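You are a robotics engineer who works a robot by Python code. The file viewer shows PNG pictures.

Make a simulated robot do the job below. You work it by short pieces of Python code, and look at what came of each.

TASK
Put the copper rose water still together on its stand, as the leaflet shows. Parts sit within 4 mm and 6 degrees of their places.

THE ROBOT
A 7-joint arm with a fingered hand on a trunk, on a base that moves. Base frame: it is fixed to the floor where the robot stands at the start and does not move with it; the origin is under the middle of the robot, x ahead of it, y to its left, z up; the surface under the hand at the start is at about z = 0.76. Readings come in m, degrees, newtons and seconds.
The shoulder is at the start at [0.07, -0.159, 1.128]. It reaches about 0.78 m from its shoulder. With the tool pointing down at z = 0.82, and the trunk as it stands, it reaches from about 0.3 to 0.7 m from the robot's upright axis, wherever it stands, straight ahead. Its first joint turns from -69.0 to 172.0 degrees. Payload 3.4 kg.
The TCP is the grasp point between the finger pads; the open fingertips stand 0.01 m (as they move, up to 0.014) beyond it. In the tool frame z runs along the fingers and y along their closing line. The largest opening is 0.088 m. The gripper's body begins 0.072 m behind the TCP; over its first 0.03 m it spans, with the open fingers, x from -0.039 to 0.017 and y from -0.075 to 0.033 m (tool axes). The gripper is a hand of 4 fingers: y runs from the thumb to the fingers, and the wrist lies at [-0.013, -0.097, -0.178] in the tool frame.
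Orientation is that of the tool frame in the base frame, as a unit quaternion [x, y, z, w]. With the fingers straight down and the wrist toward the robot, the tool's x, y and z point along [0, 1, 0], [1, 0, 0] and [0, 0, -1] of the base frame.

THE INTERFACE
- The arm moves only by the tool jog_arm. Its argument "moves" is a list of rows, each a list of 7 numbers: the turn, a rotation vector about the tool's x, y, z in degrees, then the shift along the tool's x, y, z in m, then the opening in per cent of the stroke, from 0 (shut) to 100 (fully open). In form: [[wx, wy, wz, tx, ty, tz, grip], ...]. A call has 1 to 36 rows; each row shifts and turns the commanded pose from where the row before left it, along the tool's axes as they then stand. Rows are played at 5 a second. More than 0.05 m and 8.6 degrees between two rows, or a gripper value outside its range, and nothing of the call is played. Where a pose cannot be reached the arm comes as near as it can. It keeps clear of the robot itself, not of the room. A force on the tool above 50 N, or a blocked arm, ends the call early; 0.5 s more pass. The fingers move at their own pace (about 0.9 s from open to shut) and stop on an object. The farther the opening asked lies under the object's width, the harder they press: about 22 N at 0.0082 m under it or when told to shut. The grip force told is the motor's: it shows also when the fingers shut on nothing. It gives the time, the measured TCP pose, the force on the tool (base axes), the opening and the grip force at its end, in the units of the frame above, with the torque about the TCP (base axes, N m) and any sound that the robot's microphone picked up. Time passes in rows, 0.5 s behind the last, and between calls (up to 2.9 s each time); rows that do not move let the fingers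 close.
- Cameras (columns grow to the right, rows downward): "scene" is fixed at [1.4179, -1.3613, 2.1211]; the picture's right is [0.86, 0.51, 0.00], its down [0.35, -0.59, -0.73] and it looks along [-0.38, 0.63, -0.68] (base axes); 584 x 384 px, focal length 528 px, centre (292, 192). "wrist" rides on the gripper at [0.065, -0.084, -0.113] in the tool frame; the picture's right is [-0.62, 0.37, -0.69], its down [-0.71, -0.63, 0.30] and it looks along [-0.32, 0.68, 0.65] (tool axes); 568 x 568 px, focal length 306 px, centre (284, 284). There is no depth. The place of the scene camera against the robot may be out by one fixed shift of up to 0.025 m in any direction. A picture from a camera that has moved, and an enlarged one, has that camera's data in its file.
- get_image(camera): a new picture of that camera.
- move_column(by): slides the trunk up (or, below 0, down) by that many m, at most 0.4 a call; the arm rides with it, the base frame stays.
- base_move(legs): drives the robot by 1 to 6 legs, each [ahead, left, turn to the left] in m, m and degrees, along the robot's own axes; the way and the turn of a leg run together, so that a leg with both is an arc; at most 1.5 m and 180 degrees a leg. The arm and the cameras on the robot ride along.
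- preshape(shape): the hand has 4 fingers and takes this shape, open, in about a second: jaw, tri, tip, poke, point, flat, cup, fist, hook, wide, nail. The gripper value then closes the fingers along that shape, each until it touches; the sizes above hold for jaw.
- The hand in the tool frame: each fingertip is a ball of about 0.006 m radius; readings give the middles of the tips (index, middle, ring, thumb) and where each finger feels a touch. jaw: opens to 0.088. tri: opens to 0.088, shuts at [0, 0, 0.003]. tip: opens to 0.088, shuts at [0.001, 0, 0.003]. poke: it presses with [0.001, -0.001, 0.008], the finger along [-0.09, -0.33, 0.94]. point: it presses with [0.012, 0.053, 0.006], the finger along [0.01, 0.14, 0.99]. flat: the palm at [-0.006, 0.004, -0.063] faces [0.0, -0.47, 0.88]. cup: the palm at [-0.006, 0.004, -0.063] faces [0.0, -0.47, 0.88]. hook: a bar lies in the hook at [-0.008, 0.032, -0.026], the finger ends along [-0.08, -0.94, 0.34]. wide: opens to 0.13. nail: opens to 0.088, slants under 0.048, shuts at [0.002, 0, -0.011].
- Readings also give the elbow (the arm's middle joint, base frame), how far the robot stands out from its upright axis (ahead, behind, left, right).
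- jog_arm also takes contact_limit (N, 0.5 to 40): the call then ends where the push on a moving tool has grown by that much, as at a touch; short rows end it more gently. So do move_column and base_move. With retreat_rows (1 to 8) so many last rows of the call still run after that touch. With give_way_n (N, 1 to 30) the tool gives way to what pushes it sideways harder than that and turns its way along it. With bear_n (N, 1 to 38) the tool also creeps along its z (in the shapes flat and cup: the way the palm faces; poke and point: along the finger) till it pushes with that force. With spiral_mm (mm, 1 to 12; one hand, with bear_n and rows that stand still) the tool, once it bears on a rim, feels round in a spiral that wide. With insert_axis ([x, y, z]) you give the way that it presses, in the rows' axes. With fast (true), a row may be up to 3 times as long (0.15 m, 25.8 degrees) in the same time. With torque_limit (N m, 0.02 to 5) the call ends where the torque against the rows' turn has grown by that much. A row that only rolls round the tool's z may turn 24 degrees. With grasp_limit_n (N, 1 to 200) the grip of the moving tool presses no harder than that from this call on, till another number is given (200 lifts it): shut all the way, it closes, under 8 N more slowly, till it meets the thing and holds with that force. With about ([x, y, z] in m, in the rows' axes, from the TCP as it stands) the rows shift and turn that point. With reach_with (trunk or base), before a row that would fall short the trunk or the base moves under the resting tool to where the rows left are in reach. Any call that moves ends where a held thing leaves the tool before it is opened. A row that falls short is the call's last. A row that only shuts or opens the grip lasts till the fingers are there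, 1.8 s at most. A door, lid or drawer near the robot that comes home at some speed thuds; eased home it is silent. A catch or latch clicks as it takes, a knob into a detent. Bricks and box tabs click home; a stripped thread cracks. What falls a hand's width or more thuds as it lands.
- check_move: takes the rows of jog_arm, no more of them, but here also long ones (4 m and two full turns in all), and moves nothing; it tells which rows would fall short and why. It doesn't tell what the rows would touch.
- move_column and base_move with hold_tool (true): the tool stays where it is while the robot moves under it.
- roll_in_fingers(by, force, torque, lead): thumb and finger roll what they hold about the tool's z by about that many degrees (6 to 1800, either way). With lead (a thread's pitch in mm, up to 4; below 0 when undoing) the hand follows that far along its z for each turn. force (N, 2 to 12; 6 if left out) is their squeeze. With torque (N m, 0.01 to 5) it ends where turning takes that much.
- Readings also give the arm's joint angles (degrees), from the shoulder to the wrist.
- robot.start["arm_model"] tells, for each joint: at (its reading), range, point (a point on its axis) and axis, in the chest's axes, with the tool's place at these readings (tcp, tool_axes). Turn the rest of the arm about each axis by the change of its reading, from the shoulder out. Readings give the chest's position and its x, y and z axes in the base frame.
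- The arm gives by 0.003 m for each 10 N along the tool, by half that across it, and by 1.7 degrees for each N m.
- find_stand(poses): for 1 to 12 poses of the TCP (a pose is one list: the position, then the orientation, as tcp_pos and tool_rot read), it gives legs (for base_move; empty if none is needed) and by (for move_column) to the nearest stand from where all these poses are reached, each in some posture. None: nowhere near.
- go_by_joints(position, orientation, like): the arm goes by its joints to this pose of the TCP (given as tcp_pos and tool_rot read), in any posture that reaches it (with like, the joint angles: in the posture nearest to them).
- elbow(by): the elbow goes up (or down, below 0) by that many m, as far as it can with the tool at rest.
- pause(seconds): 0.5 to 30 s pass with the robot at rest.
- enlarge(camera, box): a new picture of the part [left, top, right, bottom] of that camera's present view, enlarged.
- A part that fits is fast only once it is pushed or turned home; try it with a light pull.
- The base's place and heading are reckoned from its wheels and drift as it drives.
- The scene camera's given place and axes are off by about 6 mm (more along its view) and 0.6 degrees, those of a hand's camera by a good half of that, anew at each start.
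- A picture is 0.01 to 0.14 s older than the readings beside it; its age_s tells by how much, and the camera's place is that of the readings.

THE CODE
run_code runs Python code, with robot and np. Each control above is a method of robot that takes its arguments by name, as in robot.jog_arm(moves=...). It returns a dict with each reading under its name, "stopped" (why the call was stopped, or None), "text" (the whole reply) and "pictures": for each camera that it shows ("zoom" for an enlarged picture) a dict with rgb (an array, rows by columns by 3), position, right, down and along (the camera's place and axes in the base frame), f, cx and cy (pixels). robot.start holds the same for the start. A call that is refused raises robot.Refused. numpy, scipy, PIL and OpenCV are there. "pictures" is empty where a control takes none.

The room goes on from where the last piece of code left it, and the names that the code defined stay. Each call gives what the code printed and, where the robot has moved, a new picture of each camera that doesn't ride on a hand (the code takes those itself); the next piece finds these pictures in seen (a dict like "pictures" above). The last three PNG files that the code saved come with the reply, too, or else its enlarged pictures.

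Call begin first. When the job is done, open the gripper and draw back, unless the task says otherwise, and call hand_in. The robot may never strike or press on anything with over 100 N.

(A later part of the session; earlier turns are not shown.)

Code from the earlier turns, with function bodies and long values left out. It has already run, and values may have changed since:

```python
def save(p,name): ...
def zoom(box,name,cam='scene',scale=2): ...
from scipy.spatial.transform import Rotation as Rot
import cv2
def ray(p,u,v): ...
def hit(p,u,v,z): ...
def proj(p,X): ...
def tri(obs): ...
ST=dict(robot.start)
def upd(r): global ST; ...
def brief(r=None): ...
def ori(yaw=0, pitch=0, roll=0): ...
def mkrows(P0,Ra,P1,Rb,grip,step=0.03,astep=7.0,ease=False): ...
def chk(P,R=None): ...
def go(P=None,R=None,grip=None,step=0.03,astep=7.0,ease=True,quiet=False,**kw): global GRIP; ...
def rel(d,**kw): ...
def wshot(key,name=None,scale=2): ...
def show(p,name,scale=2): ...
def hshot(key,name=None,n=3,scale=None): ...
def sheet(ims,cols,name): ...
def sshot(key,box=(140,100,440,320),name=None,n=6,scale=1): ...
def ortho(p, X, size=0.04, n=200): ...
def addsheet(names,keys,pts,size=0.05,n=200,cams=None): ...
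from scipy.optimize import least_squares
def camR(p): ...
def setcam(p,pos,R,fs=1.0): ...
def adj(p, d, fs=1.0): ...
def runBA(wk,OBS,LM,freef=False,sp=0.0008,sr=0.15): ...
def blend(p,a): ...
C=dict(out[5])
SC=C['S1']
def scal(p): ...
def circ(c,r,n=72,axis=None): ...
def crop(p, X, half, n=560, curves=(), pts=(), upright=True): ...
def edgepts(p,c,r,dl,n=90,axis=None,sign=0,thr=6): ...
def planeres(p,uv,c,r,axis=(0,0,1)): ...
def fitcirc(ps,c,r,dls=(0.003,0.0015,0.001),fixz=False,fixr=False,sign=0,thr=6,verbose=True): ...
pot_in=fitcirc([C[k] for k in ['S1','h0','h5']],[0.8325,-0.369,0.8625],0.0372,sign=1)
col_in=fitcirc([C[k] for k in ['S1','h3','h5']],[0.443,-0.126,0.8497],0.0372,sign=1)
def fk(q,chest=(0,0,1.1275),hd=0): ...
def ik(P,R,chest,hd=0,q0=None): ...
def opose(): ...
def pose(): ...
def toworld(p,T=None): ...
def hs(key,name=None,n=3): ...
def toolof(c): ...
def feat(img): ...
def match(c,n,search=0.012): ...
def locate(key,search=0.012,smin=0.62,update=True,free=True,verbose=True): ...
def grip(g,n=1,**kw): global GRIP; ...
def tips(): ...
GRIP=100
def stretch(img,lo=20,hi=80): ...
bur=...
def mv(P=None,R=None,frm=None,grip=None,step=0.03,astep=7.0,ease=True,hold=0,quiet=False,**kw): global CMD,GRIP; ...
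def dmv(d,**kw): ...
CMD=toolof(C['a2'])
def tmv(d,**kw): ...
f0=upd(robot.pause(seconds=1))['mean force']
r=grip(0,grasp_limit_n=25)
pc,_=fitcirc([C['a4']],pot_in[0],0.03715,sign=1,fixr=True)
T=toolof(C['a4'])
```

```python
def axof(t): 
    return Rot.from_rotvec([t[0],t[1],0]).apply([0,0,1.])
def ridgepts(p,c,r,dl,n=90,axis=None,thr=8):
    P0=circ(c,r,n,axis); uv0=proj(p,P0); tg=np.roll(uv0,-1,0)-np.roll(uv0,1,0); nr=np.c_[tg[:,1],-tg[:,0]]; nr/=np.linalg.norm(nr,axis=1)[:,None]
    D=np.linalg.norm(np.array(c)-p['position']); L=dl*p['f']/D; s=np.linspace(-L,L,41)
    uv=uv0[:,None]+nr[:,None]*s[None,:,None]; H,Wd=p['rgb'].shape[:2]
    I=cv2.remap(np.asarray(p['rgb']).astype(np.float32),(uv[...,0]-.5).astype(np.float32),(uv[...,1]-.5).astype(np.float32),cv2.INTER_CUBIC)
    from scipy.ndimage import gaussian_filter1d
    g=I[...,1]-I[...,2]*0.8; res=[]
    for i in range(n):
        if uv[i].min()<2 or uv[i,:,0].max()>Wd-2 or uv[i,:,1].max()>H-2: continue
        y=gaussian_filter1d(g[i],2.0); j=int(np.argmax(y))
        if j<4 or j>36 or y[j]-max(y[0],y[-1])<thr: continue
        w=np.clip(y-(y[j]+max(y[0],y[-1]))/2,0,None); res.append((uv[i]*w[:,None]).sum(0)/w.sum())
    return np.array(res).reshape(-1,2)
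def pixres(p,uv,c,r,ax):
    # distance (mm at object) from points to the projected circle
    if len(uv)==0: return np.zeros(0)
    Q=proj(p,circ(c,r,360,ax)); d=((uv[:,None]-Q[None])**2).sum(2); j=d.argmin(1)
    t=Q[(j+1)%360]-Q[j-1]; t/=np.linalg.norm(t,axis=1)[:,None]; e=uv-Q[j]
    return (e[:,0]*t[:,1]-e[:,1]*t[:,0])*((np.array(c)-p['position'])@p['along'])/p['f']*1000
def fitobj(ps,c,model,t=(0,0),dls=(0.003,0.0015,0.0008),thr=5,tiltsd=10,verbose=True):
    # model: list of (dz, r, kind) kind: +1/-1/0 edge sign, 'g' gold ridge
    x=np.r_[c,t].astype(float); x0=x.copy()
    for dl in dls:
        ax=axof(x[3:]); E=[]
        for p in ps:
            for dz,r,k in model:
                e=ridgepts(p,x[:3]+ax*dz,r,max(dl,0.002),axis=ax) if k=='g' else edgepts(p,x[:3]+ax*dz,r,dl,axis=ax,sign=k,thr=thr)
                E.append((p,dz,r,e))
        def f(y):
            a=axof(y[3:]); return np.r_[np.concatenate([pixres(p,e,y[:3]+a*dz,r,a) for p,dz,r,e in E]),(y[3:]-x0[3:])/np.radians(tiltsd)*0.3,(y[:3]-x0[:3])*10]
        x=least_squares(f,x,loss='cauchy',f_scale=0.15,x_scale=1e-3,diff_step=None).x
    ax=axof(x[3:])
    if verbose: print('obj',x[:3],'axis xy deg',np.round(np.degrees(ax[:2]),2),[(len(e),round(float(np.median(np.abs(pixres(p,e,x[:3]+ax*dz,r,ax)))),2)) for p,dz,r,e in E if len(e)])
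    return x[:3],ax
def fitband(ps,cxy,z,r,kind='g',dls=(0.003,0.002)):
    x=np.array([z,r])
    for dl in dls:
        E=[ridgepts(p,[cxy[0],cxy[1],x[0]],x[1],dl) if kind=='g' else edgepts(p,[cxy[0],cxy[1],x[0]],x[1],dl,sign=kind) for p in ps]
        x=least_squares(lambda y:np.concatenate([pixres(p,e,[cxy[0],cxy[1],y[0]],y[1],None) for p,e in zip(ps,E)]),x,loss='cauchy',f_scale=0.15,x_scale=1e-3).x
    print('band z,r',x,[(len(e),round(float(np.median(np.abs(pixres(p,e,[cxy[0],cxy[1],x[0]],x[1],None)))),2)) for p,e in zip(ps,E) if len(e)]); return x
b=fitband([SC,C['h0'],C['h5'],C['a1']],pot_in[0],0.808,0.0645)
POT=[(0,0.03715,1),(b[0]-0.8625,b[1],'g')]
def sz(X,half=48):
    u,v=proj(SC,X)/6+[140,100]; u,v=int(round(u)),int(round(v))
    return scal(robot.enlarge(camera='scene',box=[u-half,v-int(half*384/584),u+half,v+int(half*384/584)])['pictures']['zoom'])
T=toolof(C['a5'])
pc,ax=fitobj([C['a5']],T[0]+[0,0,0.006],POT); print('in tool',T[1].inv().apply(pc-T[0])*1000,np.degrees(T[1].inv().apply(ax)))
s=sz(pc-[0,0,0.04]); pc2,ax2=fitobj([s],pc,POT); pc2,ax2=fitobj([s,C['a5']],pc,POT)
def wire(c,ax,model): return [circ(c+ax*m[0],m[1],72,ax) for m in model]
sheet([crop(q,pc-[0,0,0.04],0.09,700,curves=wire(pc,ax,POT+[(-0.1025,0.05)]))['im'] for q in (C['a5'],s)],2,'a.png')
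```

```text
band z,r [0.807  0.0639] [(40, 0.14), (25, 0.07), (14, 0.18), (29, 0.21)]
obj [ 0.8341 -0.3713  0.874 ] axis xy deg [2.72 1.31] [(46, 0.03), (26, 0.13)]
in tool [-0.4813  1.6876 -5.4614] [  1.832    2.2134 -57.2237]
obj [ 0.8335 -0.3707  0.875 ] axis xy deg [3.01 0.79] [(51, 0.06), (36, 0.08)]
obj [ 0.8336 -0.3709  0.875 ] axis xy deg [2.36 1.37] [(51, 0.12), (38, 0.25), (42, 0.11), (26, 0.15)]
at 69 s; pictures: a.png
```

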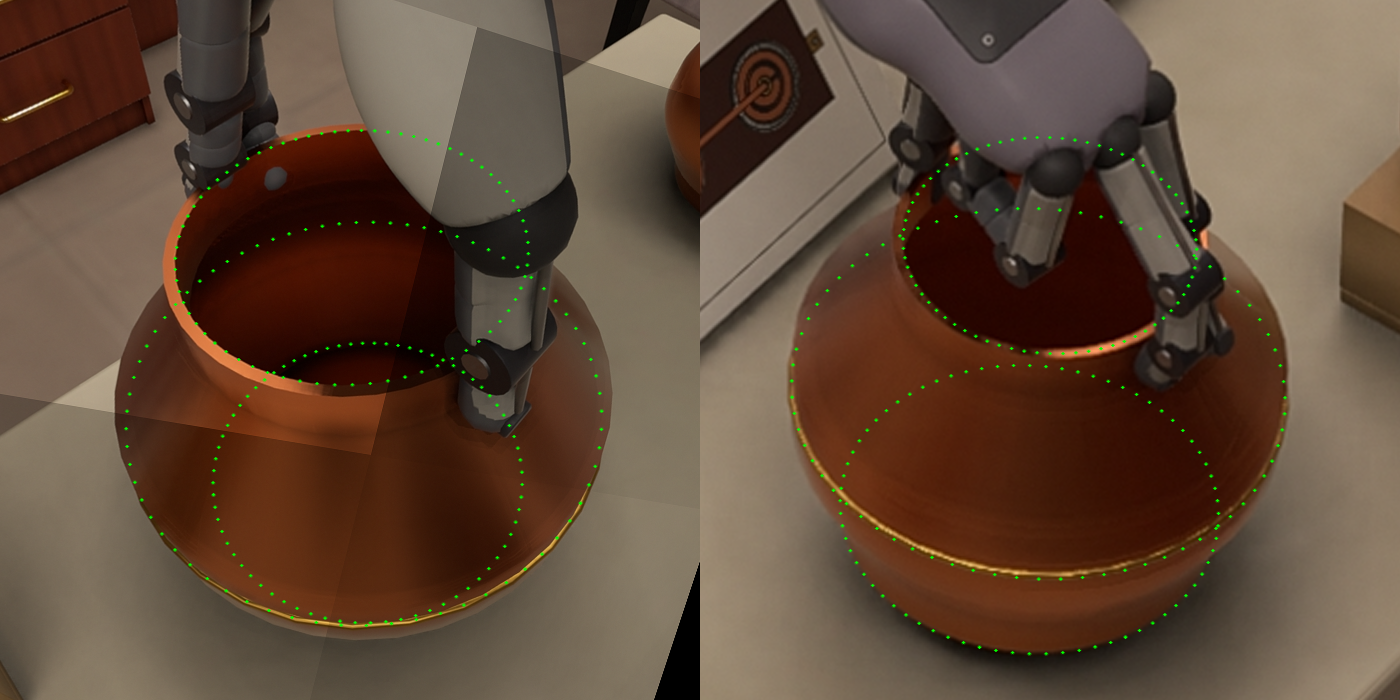

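```python
BUR=np.array([0.6784,-0.1150,0.818]); RING=np.array([0.7072,0.0828,0.8782])
print(chk([BUR[0],BUR[1],0.905],ori(-10)).split('\n')[0])
mv([0.83,-0.365,1.0],step=0.02); tips()
mv([0.77,-0.19,1.0],step=0.025)
mv([BUR[0],BUR[1],0.96],step=0.02,hold=3); tips(); print(ST['elbow'])
hs('a6','a.png'); locate('a6',free=False)
T=toolof(C['a6'])
pc,ax=fitobj([C['a6']],T[0]+[0,0,0.005],POT,t=(-0.02,0.045)); print('in tool',T[1].inv().apply(pc-T[0])*1000,np.degrees(T[1].inv().apply(ax)))
s=sz(pc-[0,0,0.07]); pc2,ax2=fitobj([s],pc,POT,t=(-ax[1],ax[0]))
crop(s,pc-[0,0,0.07],0.12,800,curves=wire(pc,ax,POT+[(-0.1025,0.05)])+[circ(BUR,0.0543)])['im'].save('b.png')
```

```text
every row is in reach
t 71.1 world [ 0.829  -0.3654  1.0006] err [-1.  -0.4  0.6] deg 0.34 F [-0.5, -0.5, -3.8] T [-0.02, -0.02, 0.01] open 0.0768 gf 22.4 q [132, 42, 28, 75, -70, -38, 32] stop None
    ['touch: [[0.006, 0.0394, -0.0053], [-0.0071, 0.0394, 0.0038], -, [-0.0005, -0.038, -0.0026]]', "joints allow a turn about the tool's z of: [90.0, -60.0]"]
open 0.0768 gf 22.4 [[7.1, 46.1, 3.4], [-6.6, 42.7, 4.3], [-22.7, -4.5, -55.0], [0.3, -41.8, 3.2]] {'touch': [[0.006, 0.0394, -0.0053], [-0.0071, 0.0394, 0.0038], None, [-0.0005, -0.038, -0.0026]]}
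t 73.7 world [ 0.7696 -0.1909  1.    ] err [-0.4 -0.9  0. ] deg 0.34 F [0.3, -0.1, -4.1] T [-0.04, 0.01, 0.01] open 0.0742 gf 21.7 q [143, 24, 25, 101, -84, -37, 74] stop None
    ['touch: [[0.0055, 0.0413, -0.0065], [-0.0069, 0.0411, 0.004], -, [-0.0002, -0.0382, -0.0018]]', "joints allow a turn about the tool's z of: [120.0, -130.0]"]
t 76.4 world [ 0.6785 -0.1154  0.9594] err [ 0.1 -0.4 -0.6] deg 0.34 F [-0.24, 0.1, -4.06] T [-0.02, 0.02, -0.01] open 0.076 gf 22.2 q [148, 13, 28, 122, -101, -38, 110] stop None
    ['touch: [[0.0069, 0.0408, -0.0061], [-0.0073, 0.0413, 0.0036], -, [0.0003, -0.0366, -0.0023]]', "joints allow a turn about the tool's z of: [150.0, -190.0]"]
open 0.076 gf 22.2 [[7.4, 47.4, 3.2], [-7.6, 44.0, 4.3], [-22.7, -4.5, -55.0], [-0.8, -41.3, 3.1]] {'touch': [[0.0069, 0.0408, -0.0061], [-0.0073, 0.0413, 0.0036], None, [0.0003, -0.0366, -0.0023]]}
[0.4316, -0.2589, 1.347]
matches {'C': (0.72, [np.float64(0.4), np.float64(-0.2)]), 'T': (0.76, [np.float64(0.1), np.float64(-0.3)]), 'P': (0.65, [np.float64(-0.1), np.float64(-0.4)]), 'K': (0.69, [np.float64(-0.5), np.float64(0.2)])}
shift mm [-0.11  0.11] yaw 0.01 noise [-0.01 -0.02 -0.21] [ 0.01  0.01 -0.05] res {'C': 0.3, 'T': 0.3, 'P': 0.3, 'K': 0.4}
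obj [ 0.6803 -0.1144  0.9652] axis xy deg [0.31 1.46] [(44, 0.12), (26, 0.17)]
in tool [ 0.4412  1.9087 -5.0902] [  1.541   -0.1508 -57.2749]
obj [ 0.6799 -0.1144  0.9638] axis xy deg [ 1.96 -0.08] [(63, 0.07), (42, 0.09)]
at 76 s; pictures: scene, a.png, b.png
```

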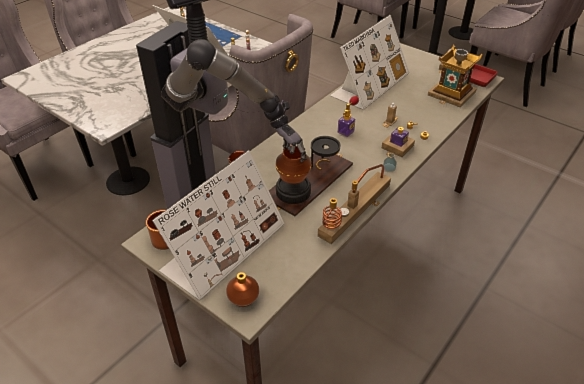

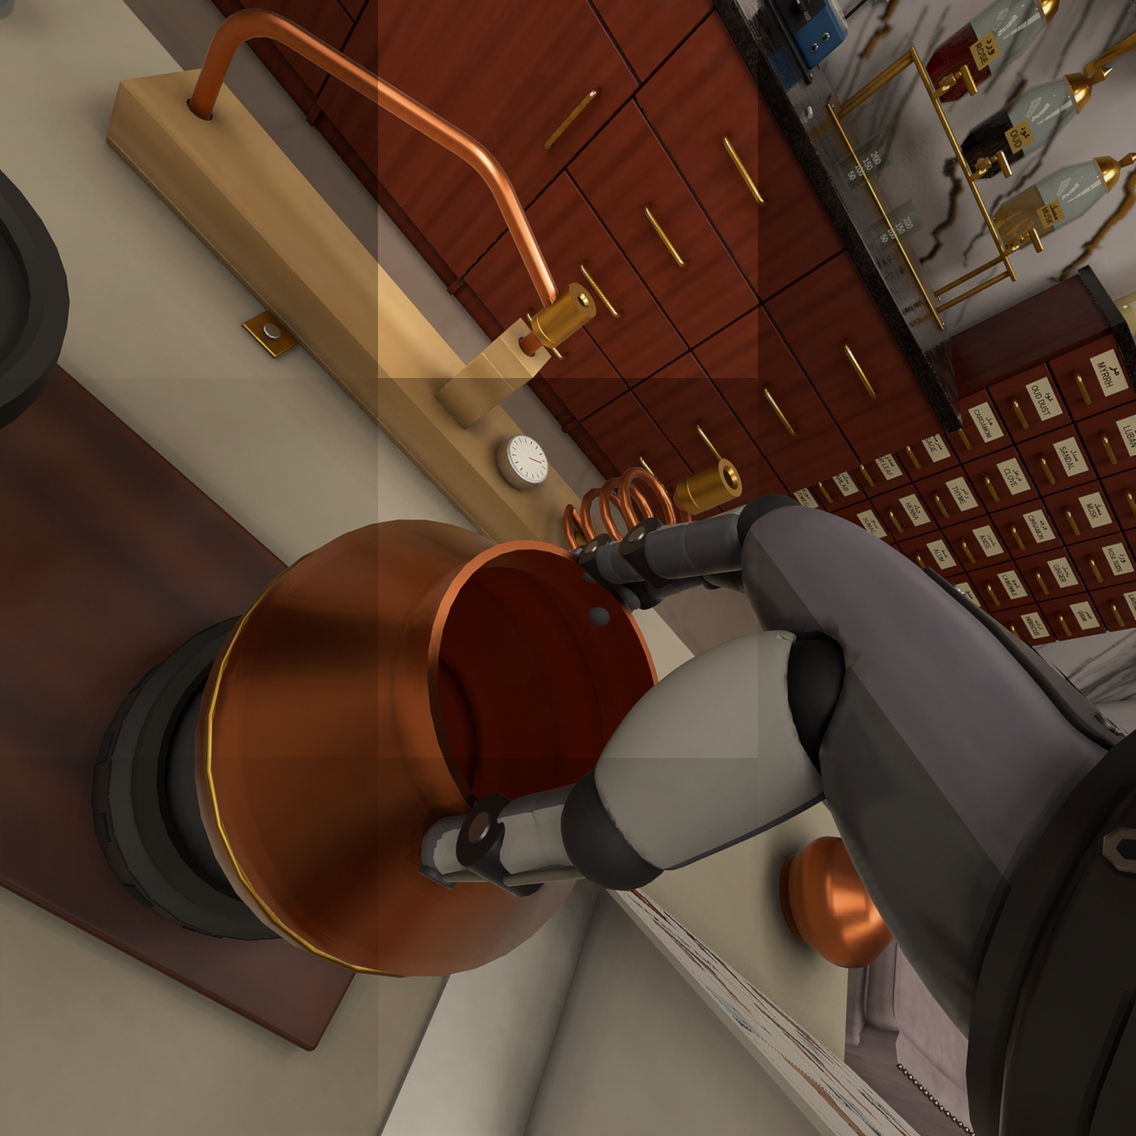

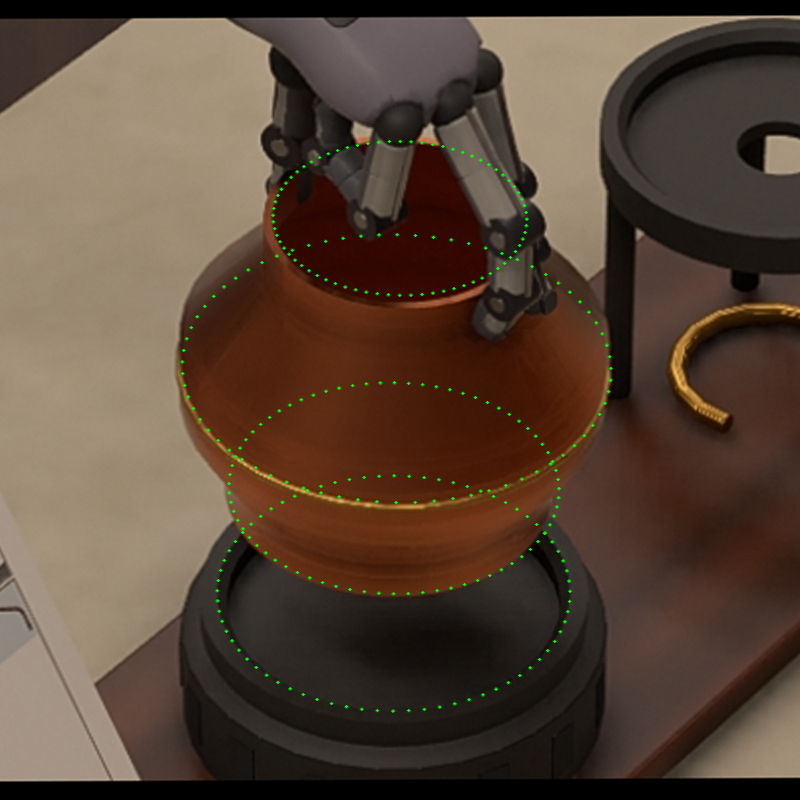

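```python
POT=[(0,0.03715,1),(-0.0555,0.0639,'g')]
def tl(ax): return (-ax[1],ax[0])
pcw,axw=fitobj([C['a6']],pc2,POT,t=tl(ax2),dls=(0.0015,0.0008,0.0006))
pcb,axb=fitobj([C['a6'],s],pc2,POT,t=tl(ax2),dls=(0.0015,0.0008,0.0006))
print('foot',pcw-axw*0.1025,pcb-axb*0.1025,pc2-ax2*0.1025)
crop(C['a6'],pc-[0,0,0.04],0.1,1000,curves=wire(pcw,axw,POT)+[circ(BUR,0.0543)])['im'].save('a.png')
foot=pcb-axb*0.1025
dmv([BUR[0]-foot[0],BUR[1]-foot[1],0.823-foot[2]],step=0.01,hold=3)
s=sz(BUR+[0,0,0.04]); pcs,axs=fitobj([s],pcb+[BUR[0]-foot[0],BUR[1]-foot[1],0.823-foot[2]],POT+[(-0.1025,0.05,0)],t=tl(axb),dls=(0.002,0.001,0.0008))
print('foot',pcs-axs*0.1025)
crop(s,BUR+[0,0,0.03],0.09,900,curves=wire(pcs,axs,POT+[(-0.1025,0.05)])+[circ(BUR,0.0543)])['im'].save('b.png')
```

```text
obj [ 0.6762 -0.1117  0.9729] axis xy deg [3.29 4.44] [(33, 0.09), (6, 1.06)]
obj [ 0.68   -0.1145  0.964 ] axis xy deg [ 1.95 -0.01] [(22, 0.13), (5, 1.3), (59, 0.04), (42, 0.09)]
foot [ 0.6703 -0.1197  0.8709] [ 0.6765 -0.1145  0.8615] [ 0.6764 -0.1142  0.8614]
t 78.3 world [ 0.6794 -0.1142  0.9214] err [-0.8  1.3 -0.1] deg 0.34 F [-0.15, 0.3, -4.37] T [0.01, -0.02, -0.02] open 0.077 gf 21.8 q [141, 12, 27, 122, -111, -38, 120] stop None
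    ['touch: [[0.0069, 0.0409, -0.0053], [-0.0067, 0.0409, 0.0036], -, [-0.0009, -0.0375, -0.0024]]', "joints allow a turn about the tool's z of: [150.0, -200.0]"]
obj [ 0.6797 -0.1136  0.9232] axis xy deg [1.45 0.75] [(59, 0.09), (43, 0.24), (49, 0.1)]
foot [ 0.6771 -0.1149  0.8207]
at 78 s; pictures: scene, a.png, b.png
```

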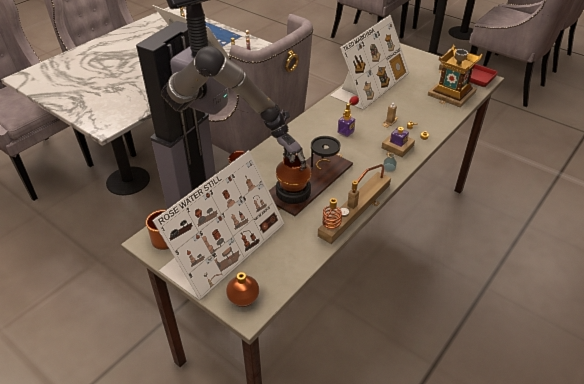

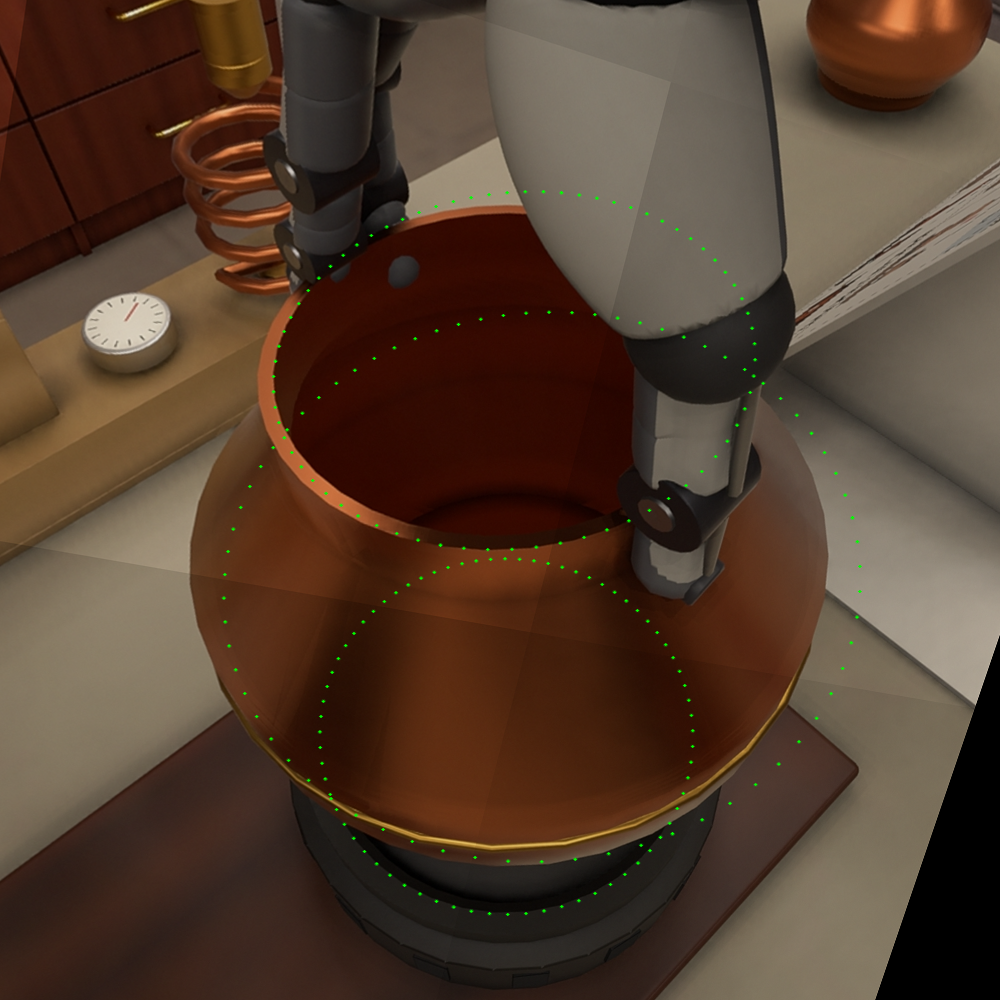

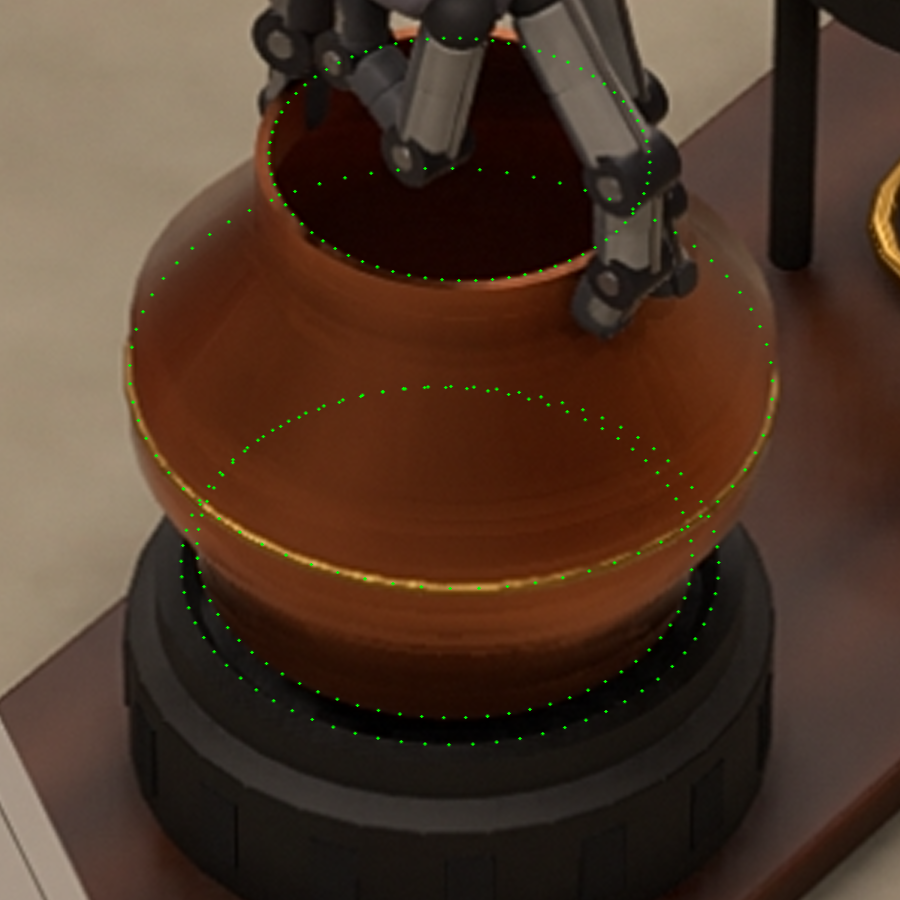

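```python
hs('a7'); locate('a7',free=False); T=toolof(C['a7'])
pc,ax=fitobj([C['a7']],T[0]+T[1].apply([0.0004,0.0019,-0.005]),POT,t=tl([0.01,0.025]),dls=(0.004,0.003,0.0015,0.0008)); print('foot',pc-ax*0.1025)
crop(C['a7'],pc-[0,0,0.04],0.1,1000,curves=wire(pc,ax,POT)+[circ(BUR,0.0543)])['im'].save('a.png')
dmv([0.0005,0.0008,0],hold=1)
dmv([0,0,-0.02],step=0.002,ease=False,contact_limit=5)
r=upd(robot.pause(seconds=1)); print(r['mean force'],pose()[0])
s=sz(BUR+[0,0,0.04]); pcs,axs=fitobj([s],[BUR[0],BUR[1],pose()[0][2]+0.004],POT,dls=(0.003,0.001,0.0008))
crop(s,BUR+[0,0,0.03],0.09,900,curves=wire(pcs,axs,POT)+[circ(BUR,0.0543)])['im'].save('b.png')
```

```text
matches {'C': (0.71, [np.float64(-0.1), np.float64(0.4)]), 'T': (0.74, [np.float64(0.2), np.float64(0.4)]), 'K': (0.7, [np.float64(-0.5), np.float64(1.2)])}
shift mm [-0.16 -0.08] yaw -0.011 noise [ 0.14  0.11 -0.19] [-0.02  0.02  0.03] res {'C': 0.1, 'T': 0.5, 'K': 0.5}
obj [ 0.6795 -0.1143  0.9287] axis xy deg [-0.71  1.46] [(42, 0.12), (28, 0.16)]
foot [ 0.6807 -0.1169  0.8262]
t 79.2 world [ 0.679  -0.1132  0.9226] err [-1.7  1.5  1.1] deg 0.34 F [-0.5, -0.2, -4.2] T [-0.04, 0.0, 0.02] open 0.077 gf 22.2 q [141, 12, 27, 121, -111, -38, 120] stop None
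    ['touch: [[0.0064, 0.0414, -0.006], [-0.0076, 0.0411, 0.0038], -, [0.0002, -0.0378, -0.0022]]', "joints allow a turn about the tool's z of: [150.0, -200.0]"]
t 81.7 world [ 0.679  -0.1128  0.907 ] err [-1.7  1.9  5.5] deg 0.28 F [0.5, -0.3, -2.1] T [0.01, -0.09, 0.02] open 0.0769 gf 22.1 q [139, 11, 27, 121, -114, -38, 123] stop stopped in row 10: the force on the tool changed by as much as was asked; the commanded pose now lies on the row's line, as far along as the tool got
    ['touch: [[0.0062, 0.041, -0.0044], [-0.0068, 0.0408, 0.0035], -, [-0.0002, -0.0366, -0.0013]]', "joints allow a turn about the tool's z of: [150.0, -200.0]", "stopped in row 10: the force on the tool changed by as much as was asked; the commanded pose now lies on the row's line, as far along as the tool got"]
[0.25, -0.04, -1.97] [ 0.6787 -0.1132  0.9068]
obj [ 0.6888 -0.1308  0.9279] axis xy deg [ 0.32 -0.99] [(57, 0.27), (22, 0.08)]
at 83 s; pictures: scene, a.png, b.png
```

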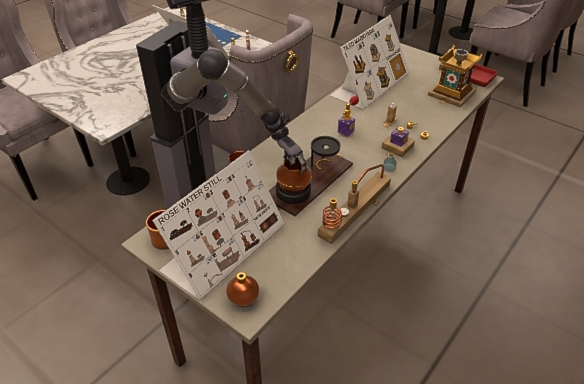

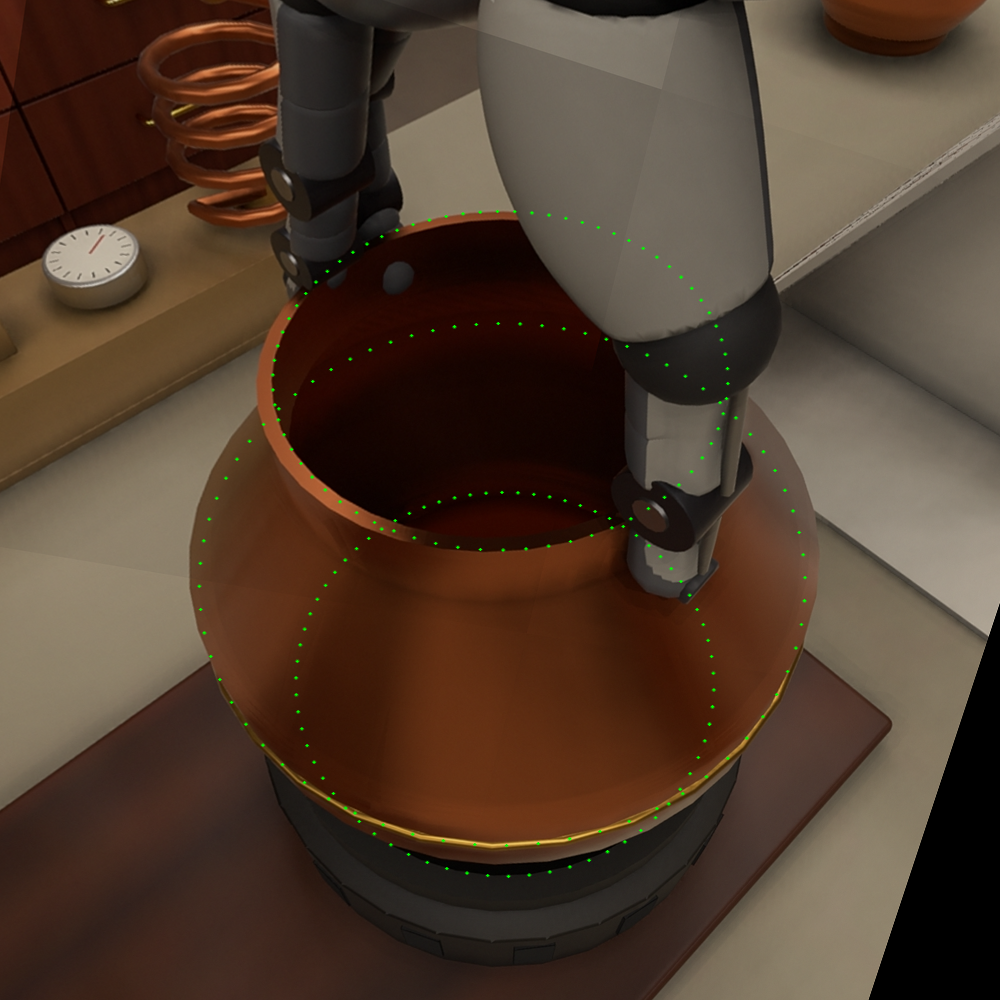

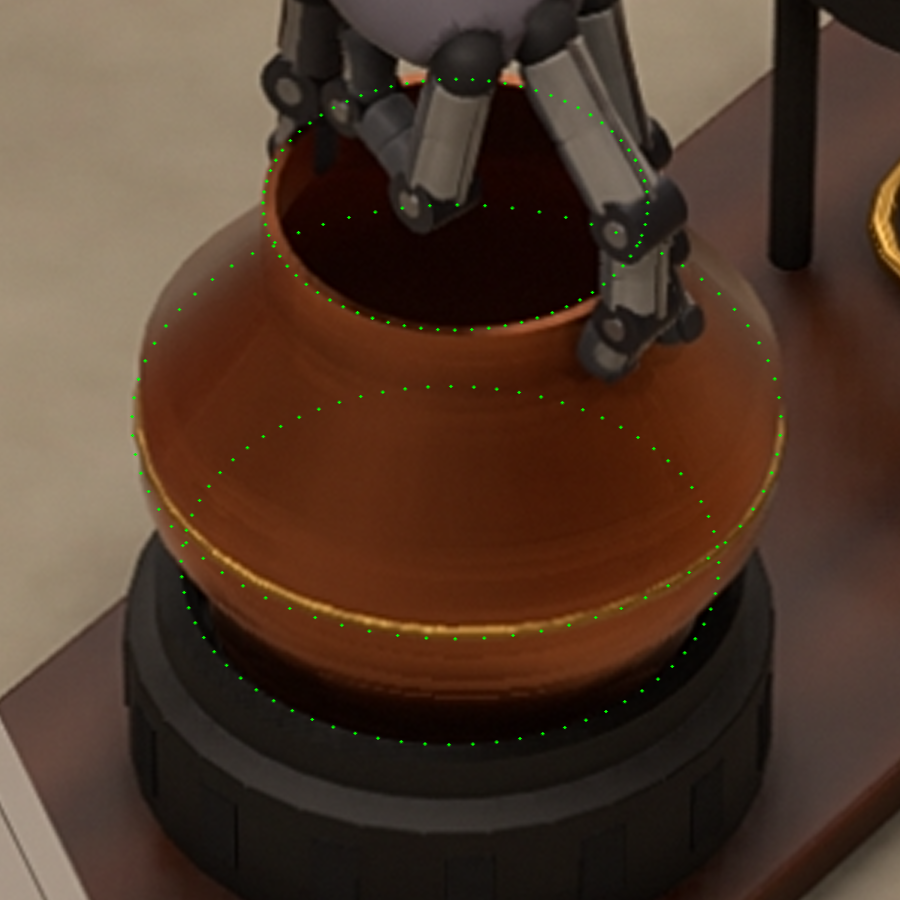

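```python
dmv([0,0,-0.0015],step=0.001,ease=False,hold=3)
print(ST.get('mean force'))
grip(100,n=2); tips()
dmv([0,0,0.02],step=0.005,contact_limit=4)
dmv([0,0,0.06],step=0.02,hold=2)
hs('a8','a.png'); locate('a8',free=False)
s=sz(BUR+[0,0,0.05])
pc,ax=fitobj([C['a8'],s],[BUR[0],BUR[1],0.9105],POT+[(0,0.04,-1)],dls=(0.002,0.001,0.0008))
sheet([crop(q,BUR+[0,0,0.05],0.09,700,curves=wire(pc,ax,POT)+[circ(BUR,0.0543)])['im'] for q in (C['a8'],s)],2,'b.png')
```

```text
t 83.9 world [ 0.6794 -0.1142  0.9094] err [ 0.4 -1.4  3.9] deg 0.11 F [-0.45, -0.16, -1.41] T [0.0, -0.06, 0.02] open 0.0776 gf 21.8 q [139, 11, 27, 121, -114, -39, 123] stop None
    ['touch: [[0.0062, 0.0403, -0.0068], [-0.0073, 0.0412, 0.0042], -, [-0.001, -0.0373, -0.0015]]', "joints allow a turn about the tool's z of: [150.0, -200.0]"]
[-0.45, -0.16, -1.41]
open 0.0799 gf 0.1 [[7.3, 49.2, 2.6], [-7.4, 48.1, 4.4], [-22.7, -4.5, -55.0], [-0.8, -41.2, 2.7]] {'touch': [None, None, None, [-0.0002, -0.0356, -0.0038]]}
t 92.2 world [ 0.6778 -0.1141  0.9269] err [-1.2 -1.3  1.4] deg 0.26 F [0.3, -1.4, -0.6] T [-0.01, 0.0, 0.02] open 0.0881 gf 0.1 q [142, 12, 27, 121, -109, -38, 118] stop None
    ["joints allow a turn about the tool's z of: [150.0, -200.0]"]
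t 93.6 world [ 0.6787 -0.1152  0.9867] err [-0.3 -2.4  1.2] deg 0.26 F [0.23, -0.06, -0.32] T [0.0, 0.01, 0.0] open 0.0881 gf 0.0 q [151, 14, 28, 121, -93, -38, 103] stop None
    ["joints allow a turn about the tool's z of: [150.0, -30.0]"]
matches {'C': (0.73, [np.float64(-0.0), np.float64(-0.4)]), 'T': (0.79, [np.float64(0.2), np.float64(-0.5)]), 'P': (0.7, [np.float64(0.2), np.float64(-0.5)]), 'K': (0.7, [np.float64(-0.0), np.float64(-0.4)])}
shift mm [0.02 0.14] yaw 0.004 noise [-0.12 -0.08 -0.02] [ 0.01 -0.01 -0.  ] res {'C': 0.2, 'T': 0.2, 'P': 0.3, 'K': 0.2}
obj [ 0.6799 -0.1158  0.9124] axis xy deg [-0.11 -0.13] [(90, 0.09), (30, 0.11), (86, 0.08), (90, 0.07), (43, 0.14), (50, 0.04)]
at 94 s; pictures: scene, a.png, b.png
```

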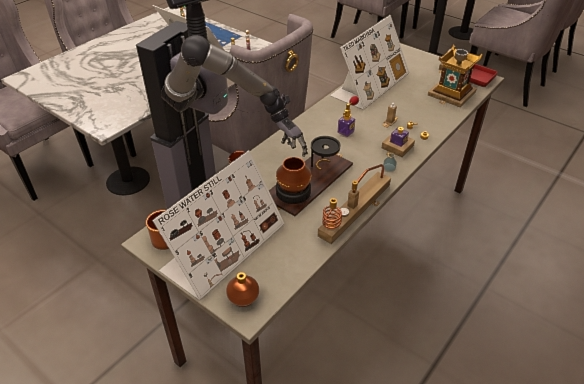

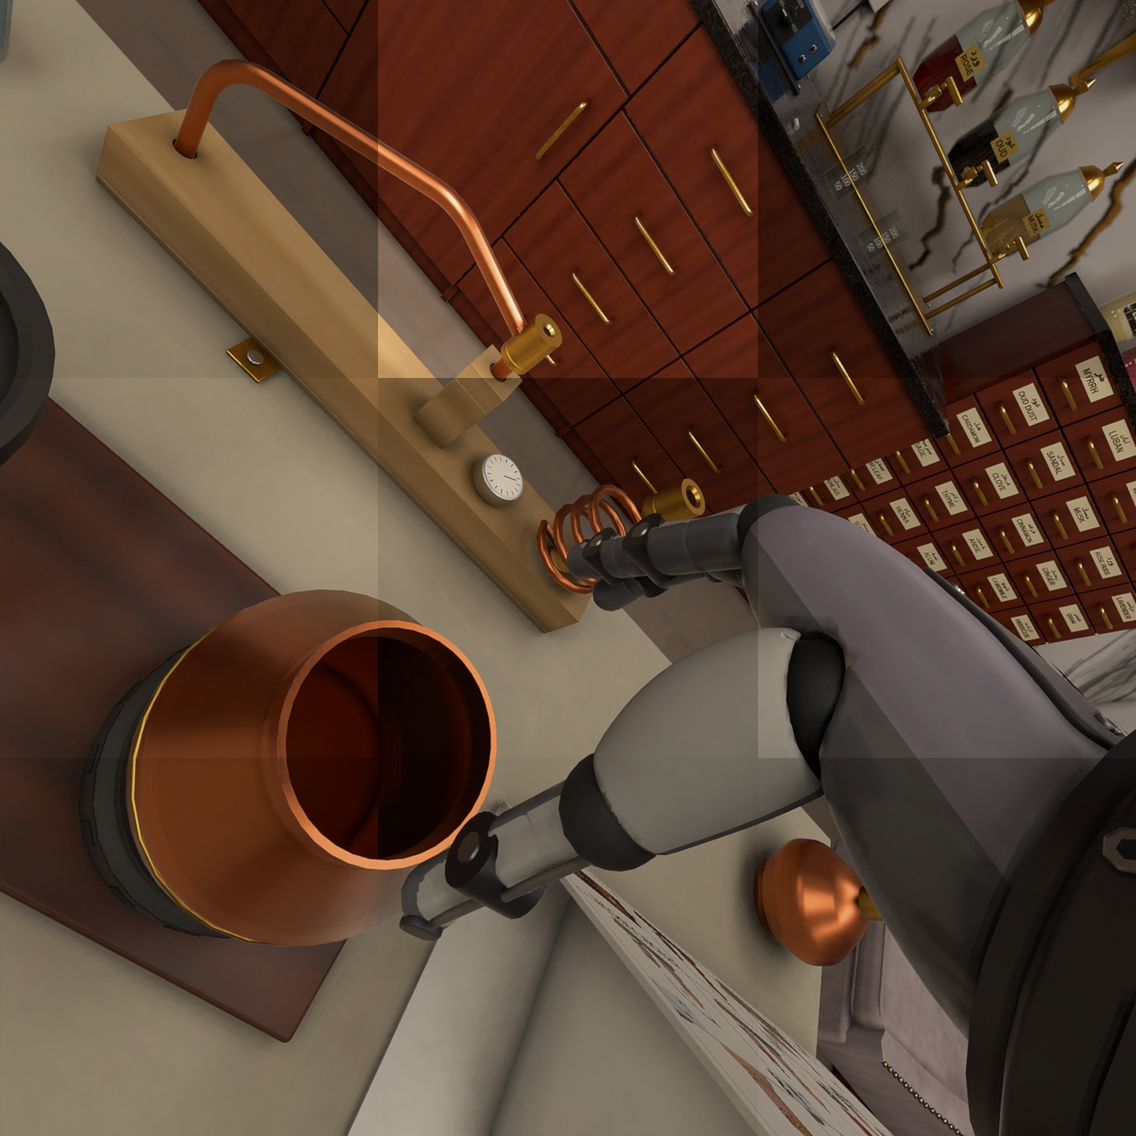

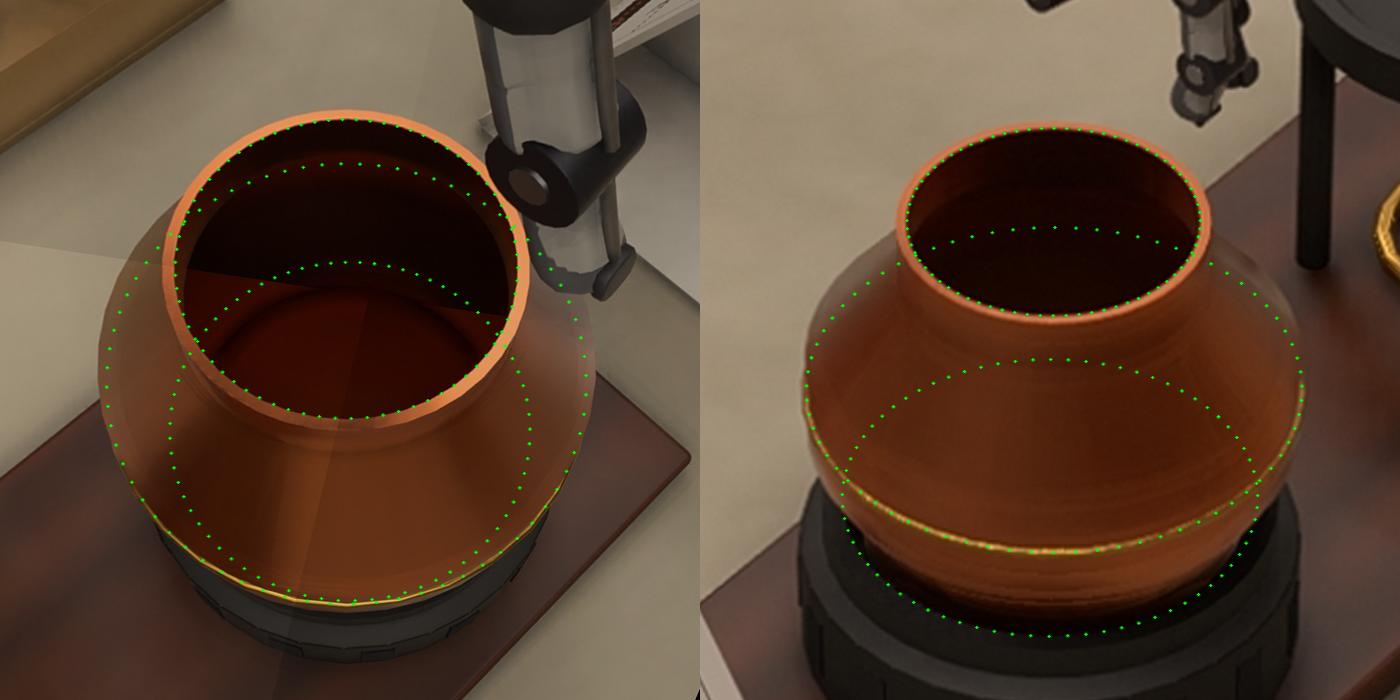

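```python
POT=[(0,0.03715,1),(0,0.04,-1),(-0.0555,0.0639,'g')]
def sfit(c,model,z=None,view=None,dls=(0.002,0.001,0.0007),half=48,name=None):
    # scene-only fit of an upright part at known height: only x,y free
    s=view or sz(np.array(c)-[0,0,0.03],half); x=np.array(c[:2],float); z=c[2]
    for dl in dls:
        E=[(dz,r,ridgepts(s,[*x,z+dz],r,max(dl,.002)) if k=='g' else edgepts(s,[*x,z+dz],r,dl,sign=k,thr=5)) for dz,r,k in model]
        x=least_squares(lambda y:np.concatenate([pixres(s,e,[*y,z+dz],r,None) for dz,r,e in E]),x,loss='cauchy',f_scale=.15,x_scale=1e-3).x
    print('sfit',np.round(x,4),[(len(e),round(float(np.median(np.abs(pixres(s,e,[*x,z+dz],r,None)))),2)) for dz,r,e in E if len(e)])
    if name: crop(s,np.r_[x,z-0.03],0.08,700,curves=wire(np.r_[x,z],np.array([0,0,1.]),model))['im'].save(name)
    return np.r_[x,z]
potp=sfit([0.6799,-0.1158,0.9124],POT)
CMD=toolof(C['a8'])
mv([potp[0]-0.001,potp[1],0.93],ori(-10),step=0.02)
mv([potp[0]-0.001,potp[1],0.9075],step=0.005,contact_limit=4,hold=2); tips()
potp=sfit(potp,POT)
grip(0,grasp_limit_n=10); tips(); potp=sfit(potp,POT)
dmv([BUR[0]-potp[0],BUR[1]-potp[1],0],hold=4); potp=sfit(potp,POT,name='a.png')
```

```text
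sfit [ 0.6798 -0.1158] [(90, 0.04), (49, 0.03), (41, 0.11)]
t 95.3 world [ 0.6792 -0.1163  0.929 ] err [ 0.3 -0.5 -1. ] deg 0.25 F [0.7, 0.1, 0.9] T [-0.03, -0.01, -0.02] open 0.0881 gf 0.0 q [143, 11, 26, 122, -109, -36, 118] stop None
    ["joints allow a turn about the tool's z of: [150.0, -200.0]"]
t 97.2 world [ 0.6792 -0.1165  0.9068] err [ 0.3 -0.7 -0.7] deg 0.36 F [0.35, 0.0, -0.18] T [-0.02, 0.0, 0.0] open 0.0881 gf 0.1 q [139, 11, 26, 121, -115, -37, 123] stop None
    ["joints allow a turn about the tool's z of: [150.0, -200.0]"]
open 0.0881 gf 0.1 [[6.9, 49.6, 2.2], [-7.5, 50.7, 2.6], [-20.7, -6.4, -47.5], [0.4, -50.8, 0.8]] {}
sfit [ 0.6798 -0.1158] [(57, 0.06), (37, 0.11), (42, 0.11)]
open 0.0737 gf 10.4 [[6.5, 43.9, 2.6], [-6.7, 42.8, 3.6], [-20.7, -6.4, -47.5], [1.5, -43.7, 2.6]] {'touch': [[0.0057, 0.0396, -0.0018], [-0.0067, 0.0395, 0.0039], None, [0.0001, -0.0389, -0.0041]]}
sfit [ 0.6798 -0.1158] [(63, 0.08), (33, 0.06), (41, 0.11)]
t 99.4 world [ 0.6784 -0.1151  0.9067] err [ 0.9 -0.1 -0.8] deg 0.36 F [0.69, -0.09, 0.05] T [-0.04, 0.02, -0.01] open 0.0718 gf 10.7 q [139, 11, 26, 121, -115, -37, 124] stop None
    ['touch: [[0.007, 0.0391, 0.0008], [-0.0071, 0.0382, 0.0023], -, [-0.0012, -0.0387, -0.002]]', "joints allow a turn about the tool's z of: [150.0, -200.0]"]
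sfit [ 0.6787 -0.1157] [(59, 0.07), (30, 0.07), (44, 0.12)]
at 99 s; pictures: scene, a.png
```

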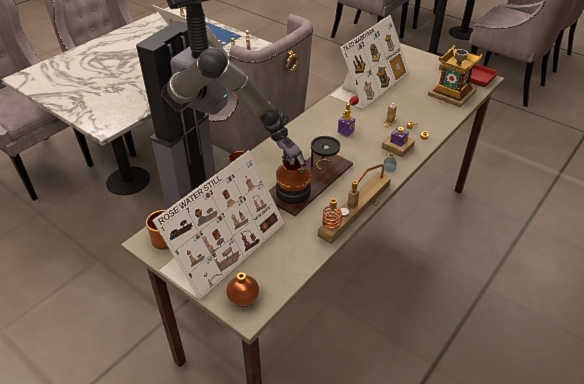

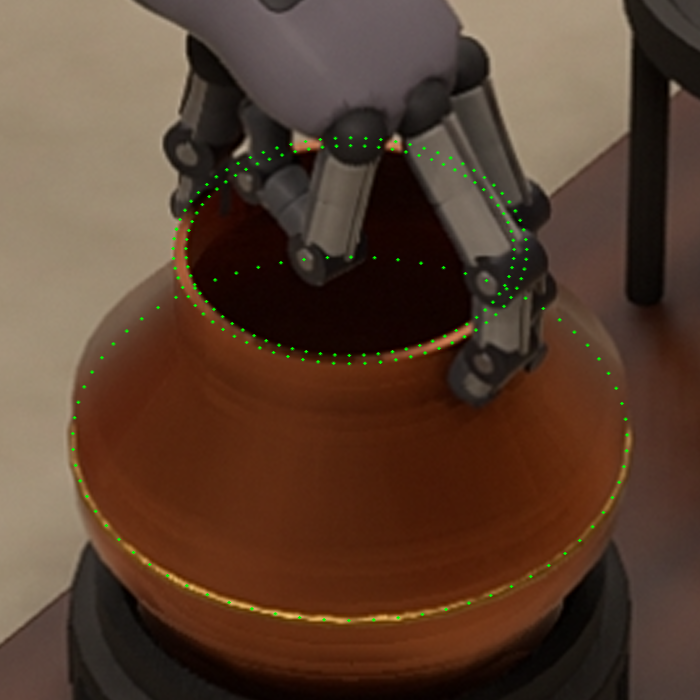

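```python
dmv([0,0.0007,0],hold=3,quiet=True); potp=sfit(potp,POT)
grip(0,n=3,grasp_limit_n=3); tips(); potp=sfit(potp,POT)
grip(100,n=1); tips(); potp=sfit(potp,POT)
upd(robot.pause(seconds=1.5)); tips()
dmv([0,0,0.02],step=0.005,contact_limit=4); tips()
dmv([0,0,0.10],step=0.025,hold=2)
potp=sfit(potp,POT,name='a.png')
```

```text
sfit [ 0.6785 -0.1154] [(57, 0.05), (24, 0.09), (42, 0.1)]
open 0.0746 gf 3.3 [[6.6, 43.8, 2.3], [-6.7, 42.8, 3.6], [-20.8, -3.8, -52.5], [0.8, -43.9, 2.2]] {'touch': [[0.0065, 0.039, -0.003], [-0.0068, 0.0394, 0.003], None, [-0.0001, -0.0394, -0.0063]]}
sfit [ 0.6783 -0.1151] [(57, 0.07), (29, 0.11), (44, 0.1)]
open 0.0815 gf 0.0 [[6.8, 49.1, 2.1], [-7.3, 49.3, 2.7], [-20.6, -5.6, -46.5], [0.4, -51.0, 0.9]] {}
sfit [ 0.6783 -0.1151] [(58, 0.06), (39, 0.07), (42, 0.11)]
open 0.0815 gf 0.0 [[6.8, 49.1, 2.1], [-7.3, 49.3, 2.7], [-20.6, -5.6, -46.5], [0.4, -51.0, 0.9]] {}
t 111.4 world [ 0.6764 -0.1148  0.9266] err [-1.1 -0.5 -0.9] deg 0.36 F [0.4, -0.5, 0.1] T [0.04, 0.03, 0.02] open 0.0815 gf 0.1 q [143, 11, 26, 122, -110, -36, 119] stop None
    ["joints allow a turn about the tool's z of: [150.0, -200.0]"]
open 0.0815 gf 0.1 [[6.8, 49.1, 2.1], [-7.3, 49.3, 2.7], [-20.6, -5.6, -46.5], [0.4, -51.0, 0.9]] {}
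t 113.6 world [ 0.6764 -0.1148  1.0271] err [-1.1 -0.5 -0.4] deg 0.36 F [0.62, -0.14, -0.39] T [0.0, 0.0, 0.01] open 0.0815 gf 0.1 q [157, 17, 30, 120, -83, -40, 92] stop None
    ["joints allow a turn about the tool's z of: [150.0, -220.0]"]
sfit [ 0.6783 -0.1151] [(90, 0.03), (48, 0.03), (43, 0.11)]
at 114 s; pictures: scene, a.png
```

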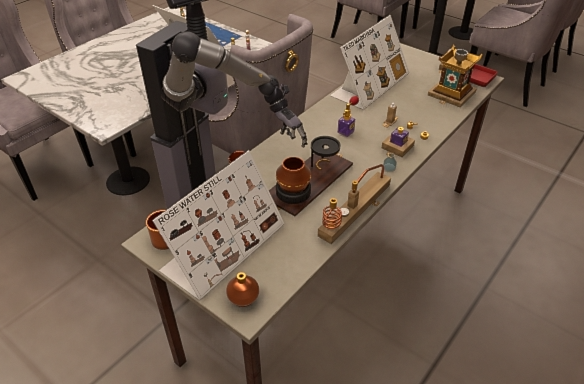

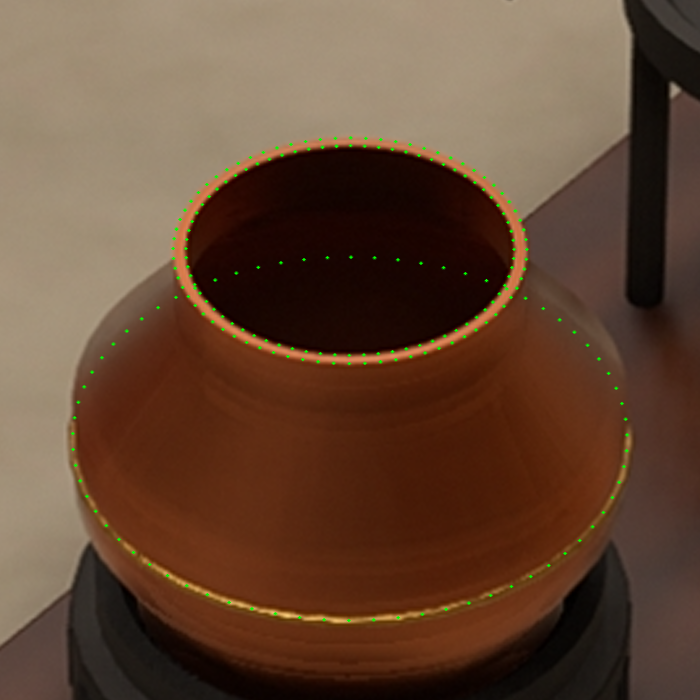

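```python
r=upd(robot.base_move(legs=[[-0.143,0.046,0]])); print(r['robot x, y, heading'],r['stopped'])
r=upd(robot.elbow(by=0.05)); print(r['joint angles'],r['elbow'])
CMD=pose()
mv([0.50,-0.08,1.05],ori(0,-10),hold=3)
hs('b1','a.png'); locate('b1',search=0.02)
CMD=toolof(C['b1'])
COL=[(0,0.03725,1),(0,0.04,0)]
colp,_=fitcirc([C['b1']],col_in[0],0.0373,sign=1,fixz=True)
```

```text
[0.0526, -0.0009, -0.4] None
[161.7, 6.5, 23.0, 119.9, -72.9, -29.4, 87.5] [0.2361, -0.1819, 1.3868]
t 121.2 world [ 0.4983 -0.0815  1.049 ] err [-1.7 -1.5 -1. ] deg 0.52 F [-0.55, -0.17, 0.1] T [0.01, 0.02, 0.03] open 0.0815 gf 0.1 q [163, 23, 29, 120, -61, -42, 60] stop None
    ["joints allow a turn about the tool's z of: [100.0, -200.0]"]
matches {'A': (0.7, [np.float64(2.2), np.float64(-2.2)]), 'B': (0.69, [np.float64(0.5), np.float64(-1.4)]), 'C': (0.71, [np.float64(0.7), np.float64(-2.2)]), 'L1': (0.77, [np.float64(1.3), np.float64(-1.1)]), 'H': (0.67, [np.float64(1.7), np.float64(-2.1)]), 'T': (0.75, [np.float64(0.3), np.float64(-2.2)]), 'K': (0.82, [np.float64(-0.5), np.float64(-1.6)])}
shift mm [-2.42  1.34] yaw 0.16 noise [ 0.19 -0.06 -0.26] [0.03 0.07 0.01] res {'A': 0.4, 'B': 0.6, 'C': 0.6, 'L1': 0.5, 'H': 0.1, 'T': 0.1, 'K': 0.2}
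circle [ 0.4431 -0.1259  0.8498] r 0.0373 [(90, 0.03)]
at 127 s; pictures: scene, a.png
```

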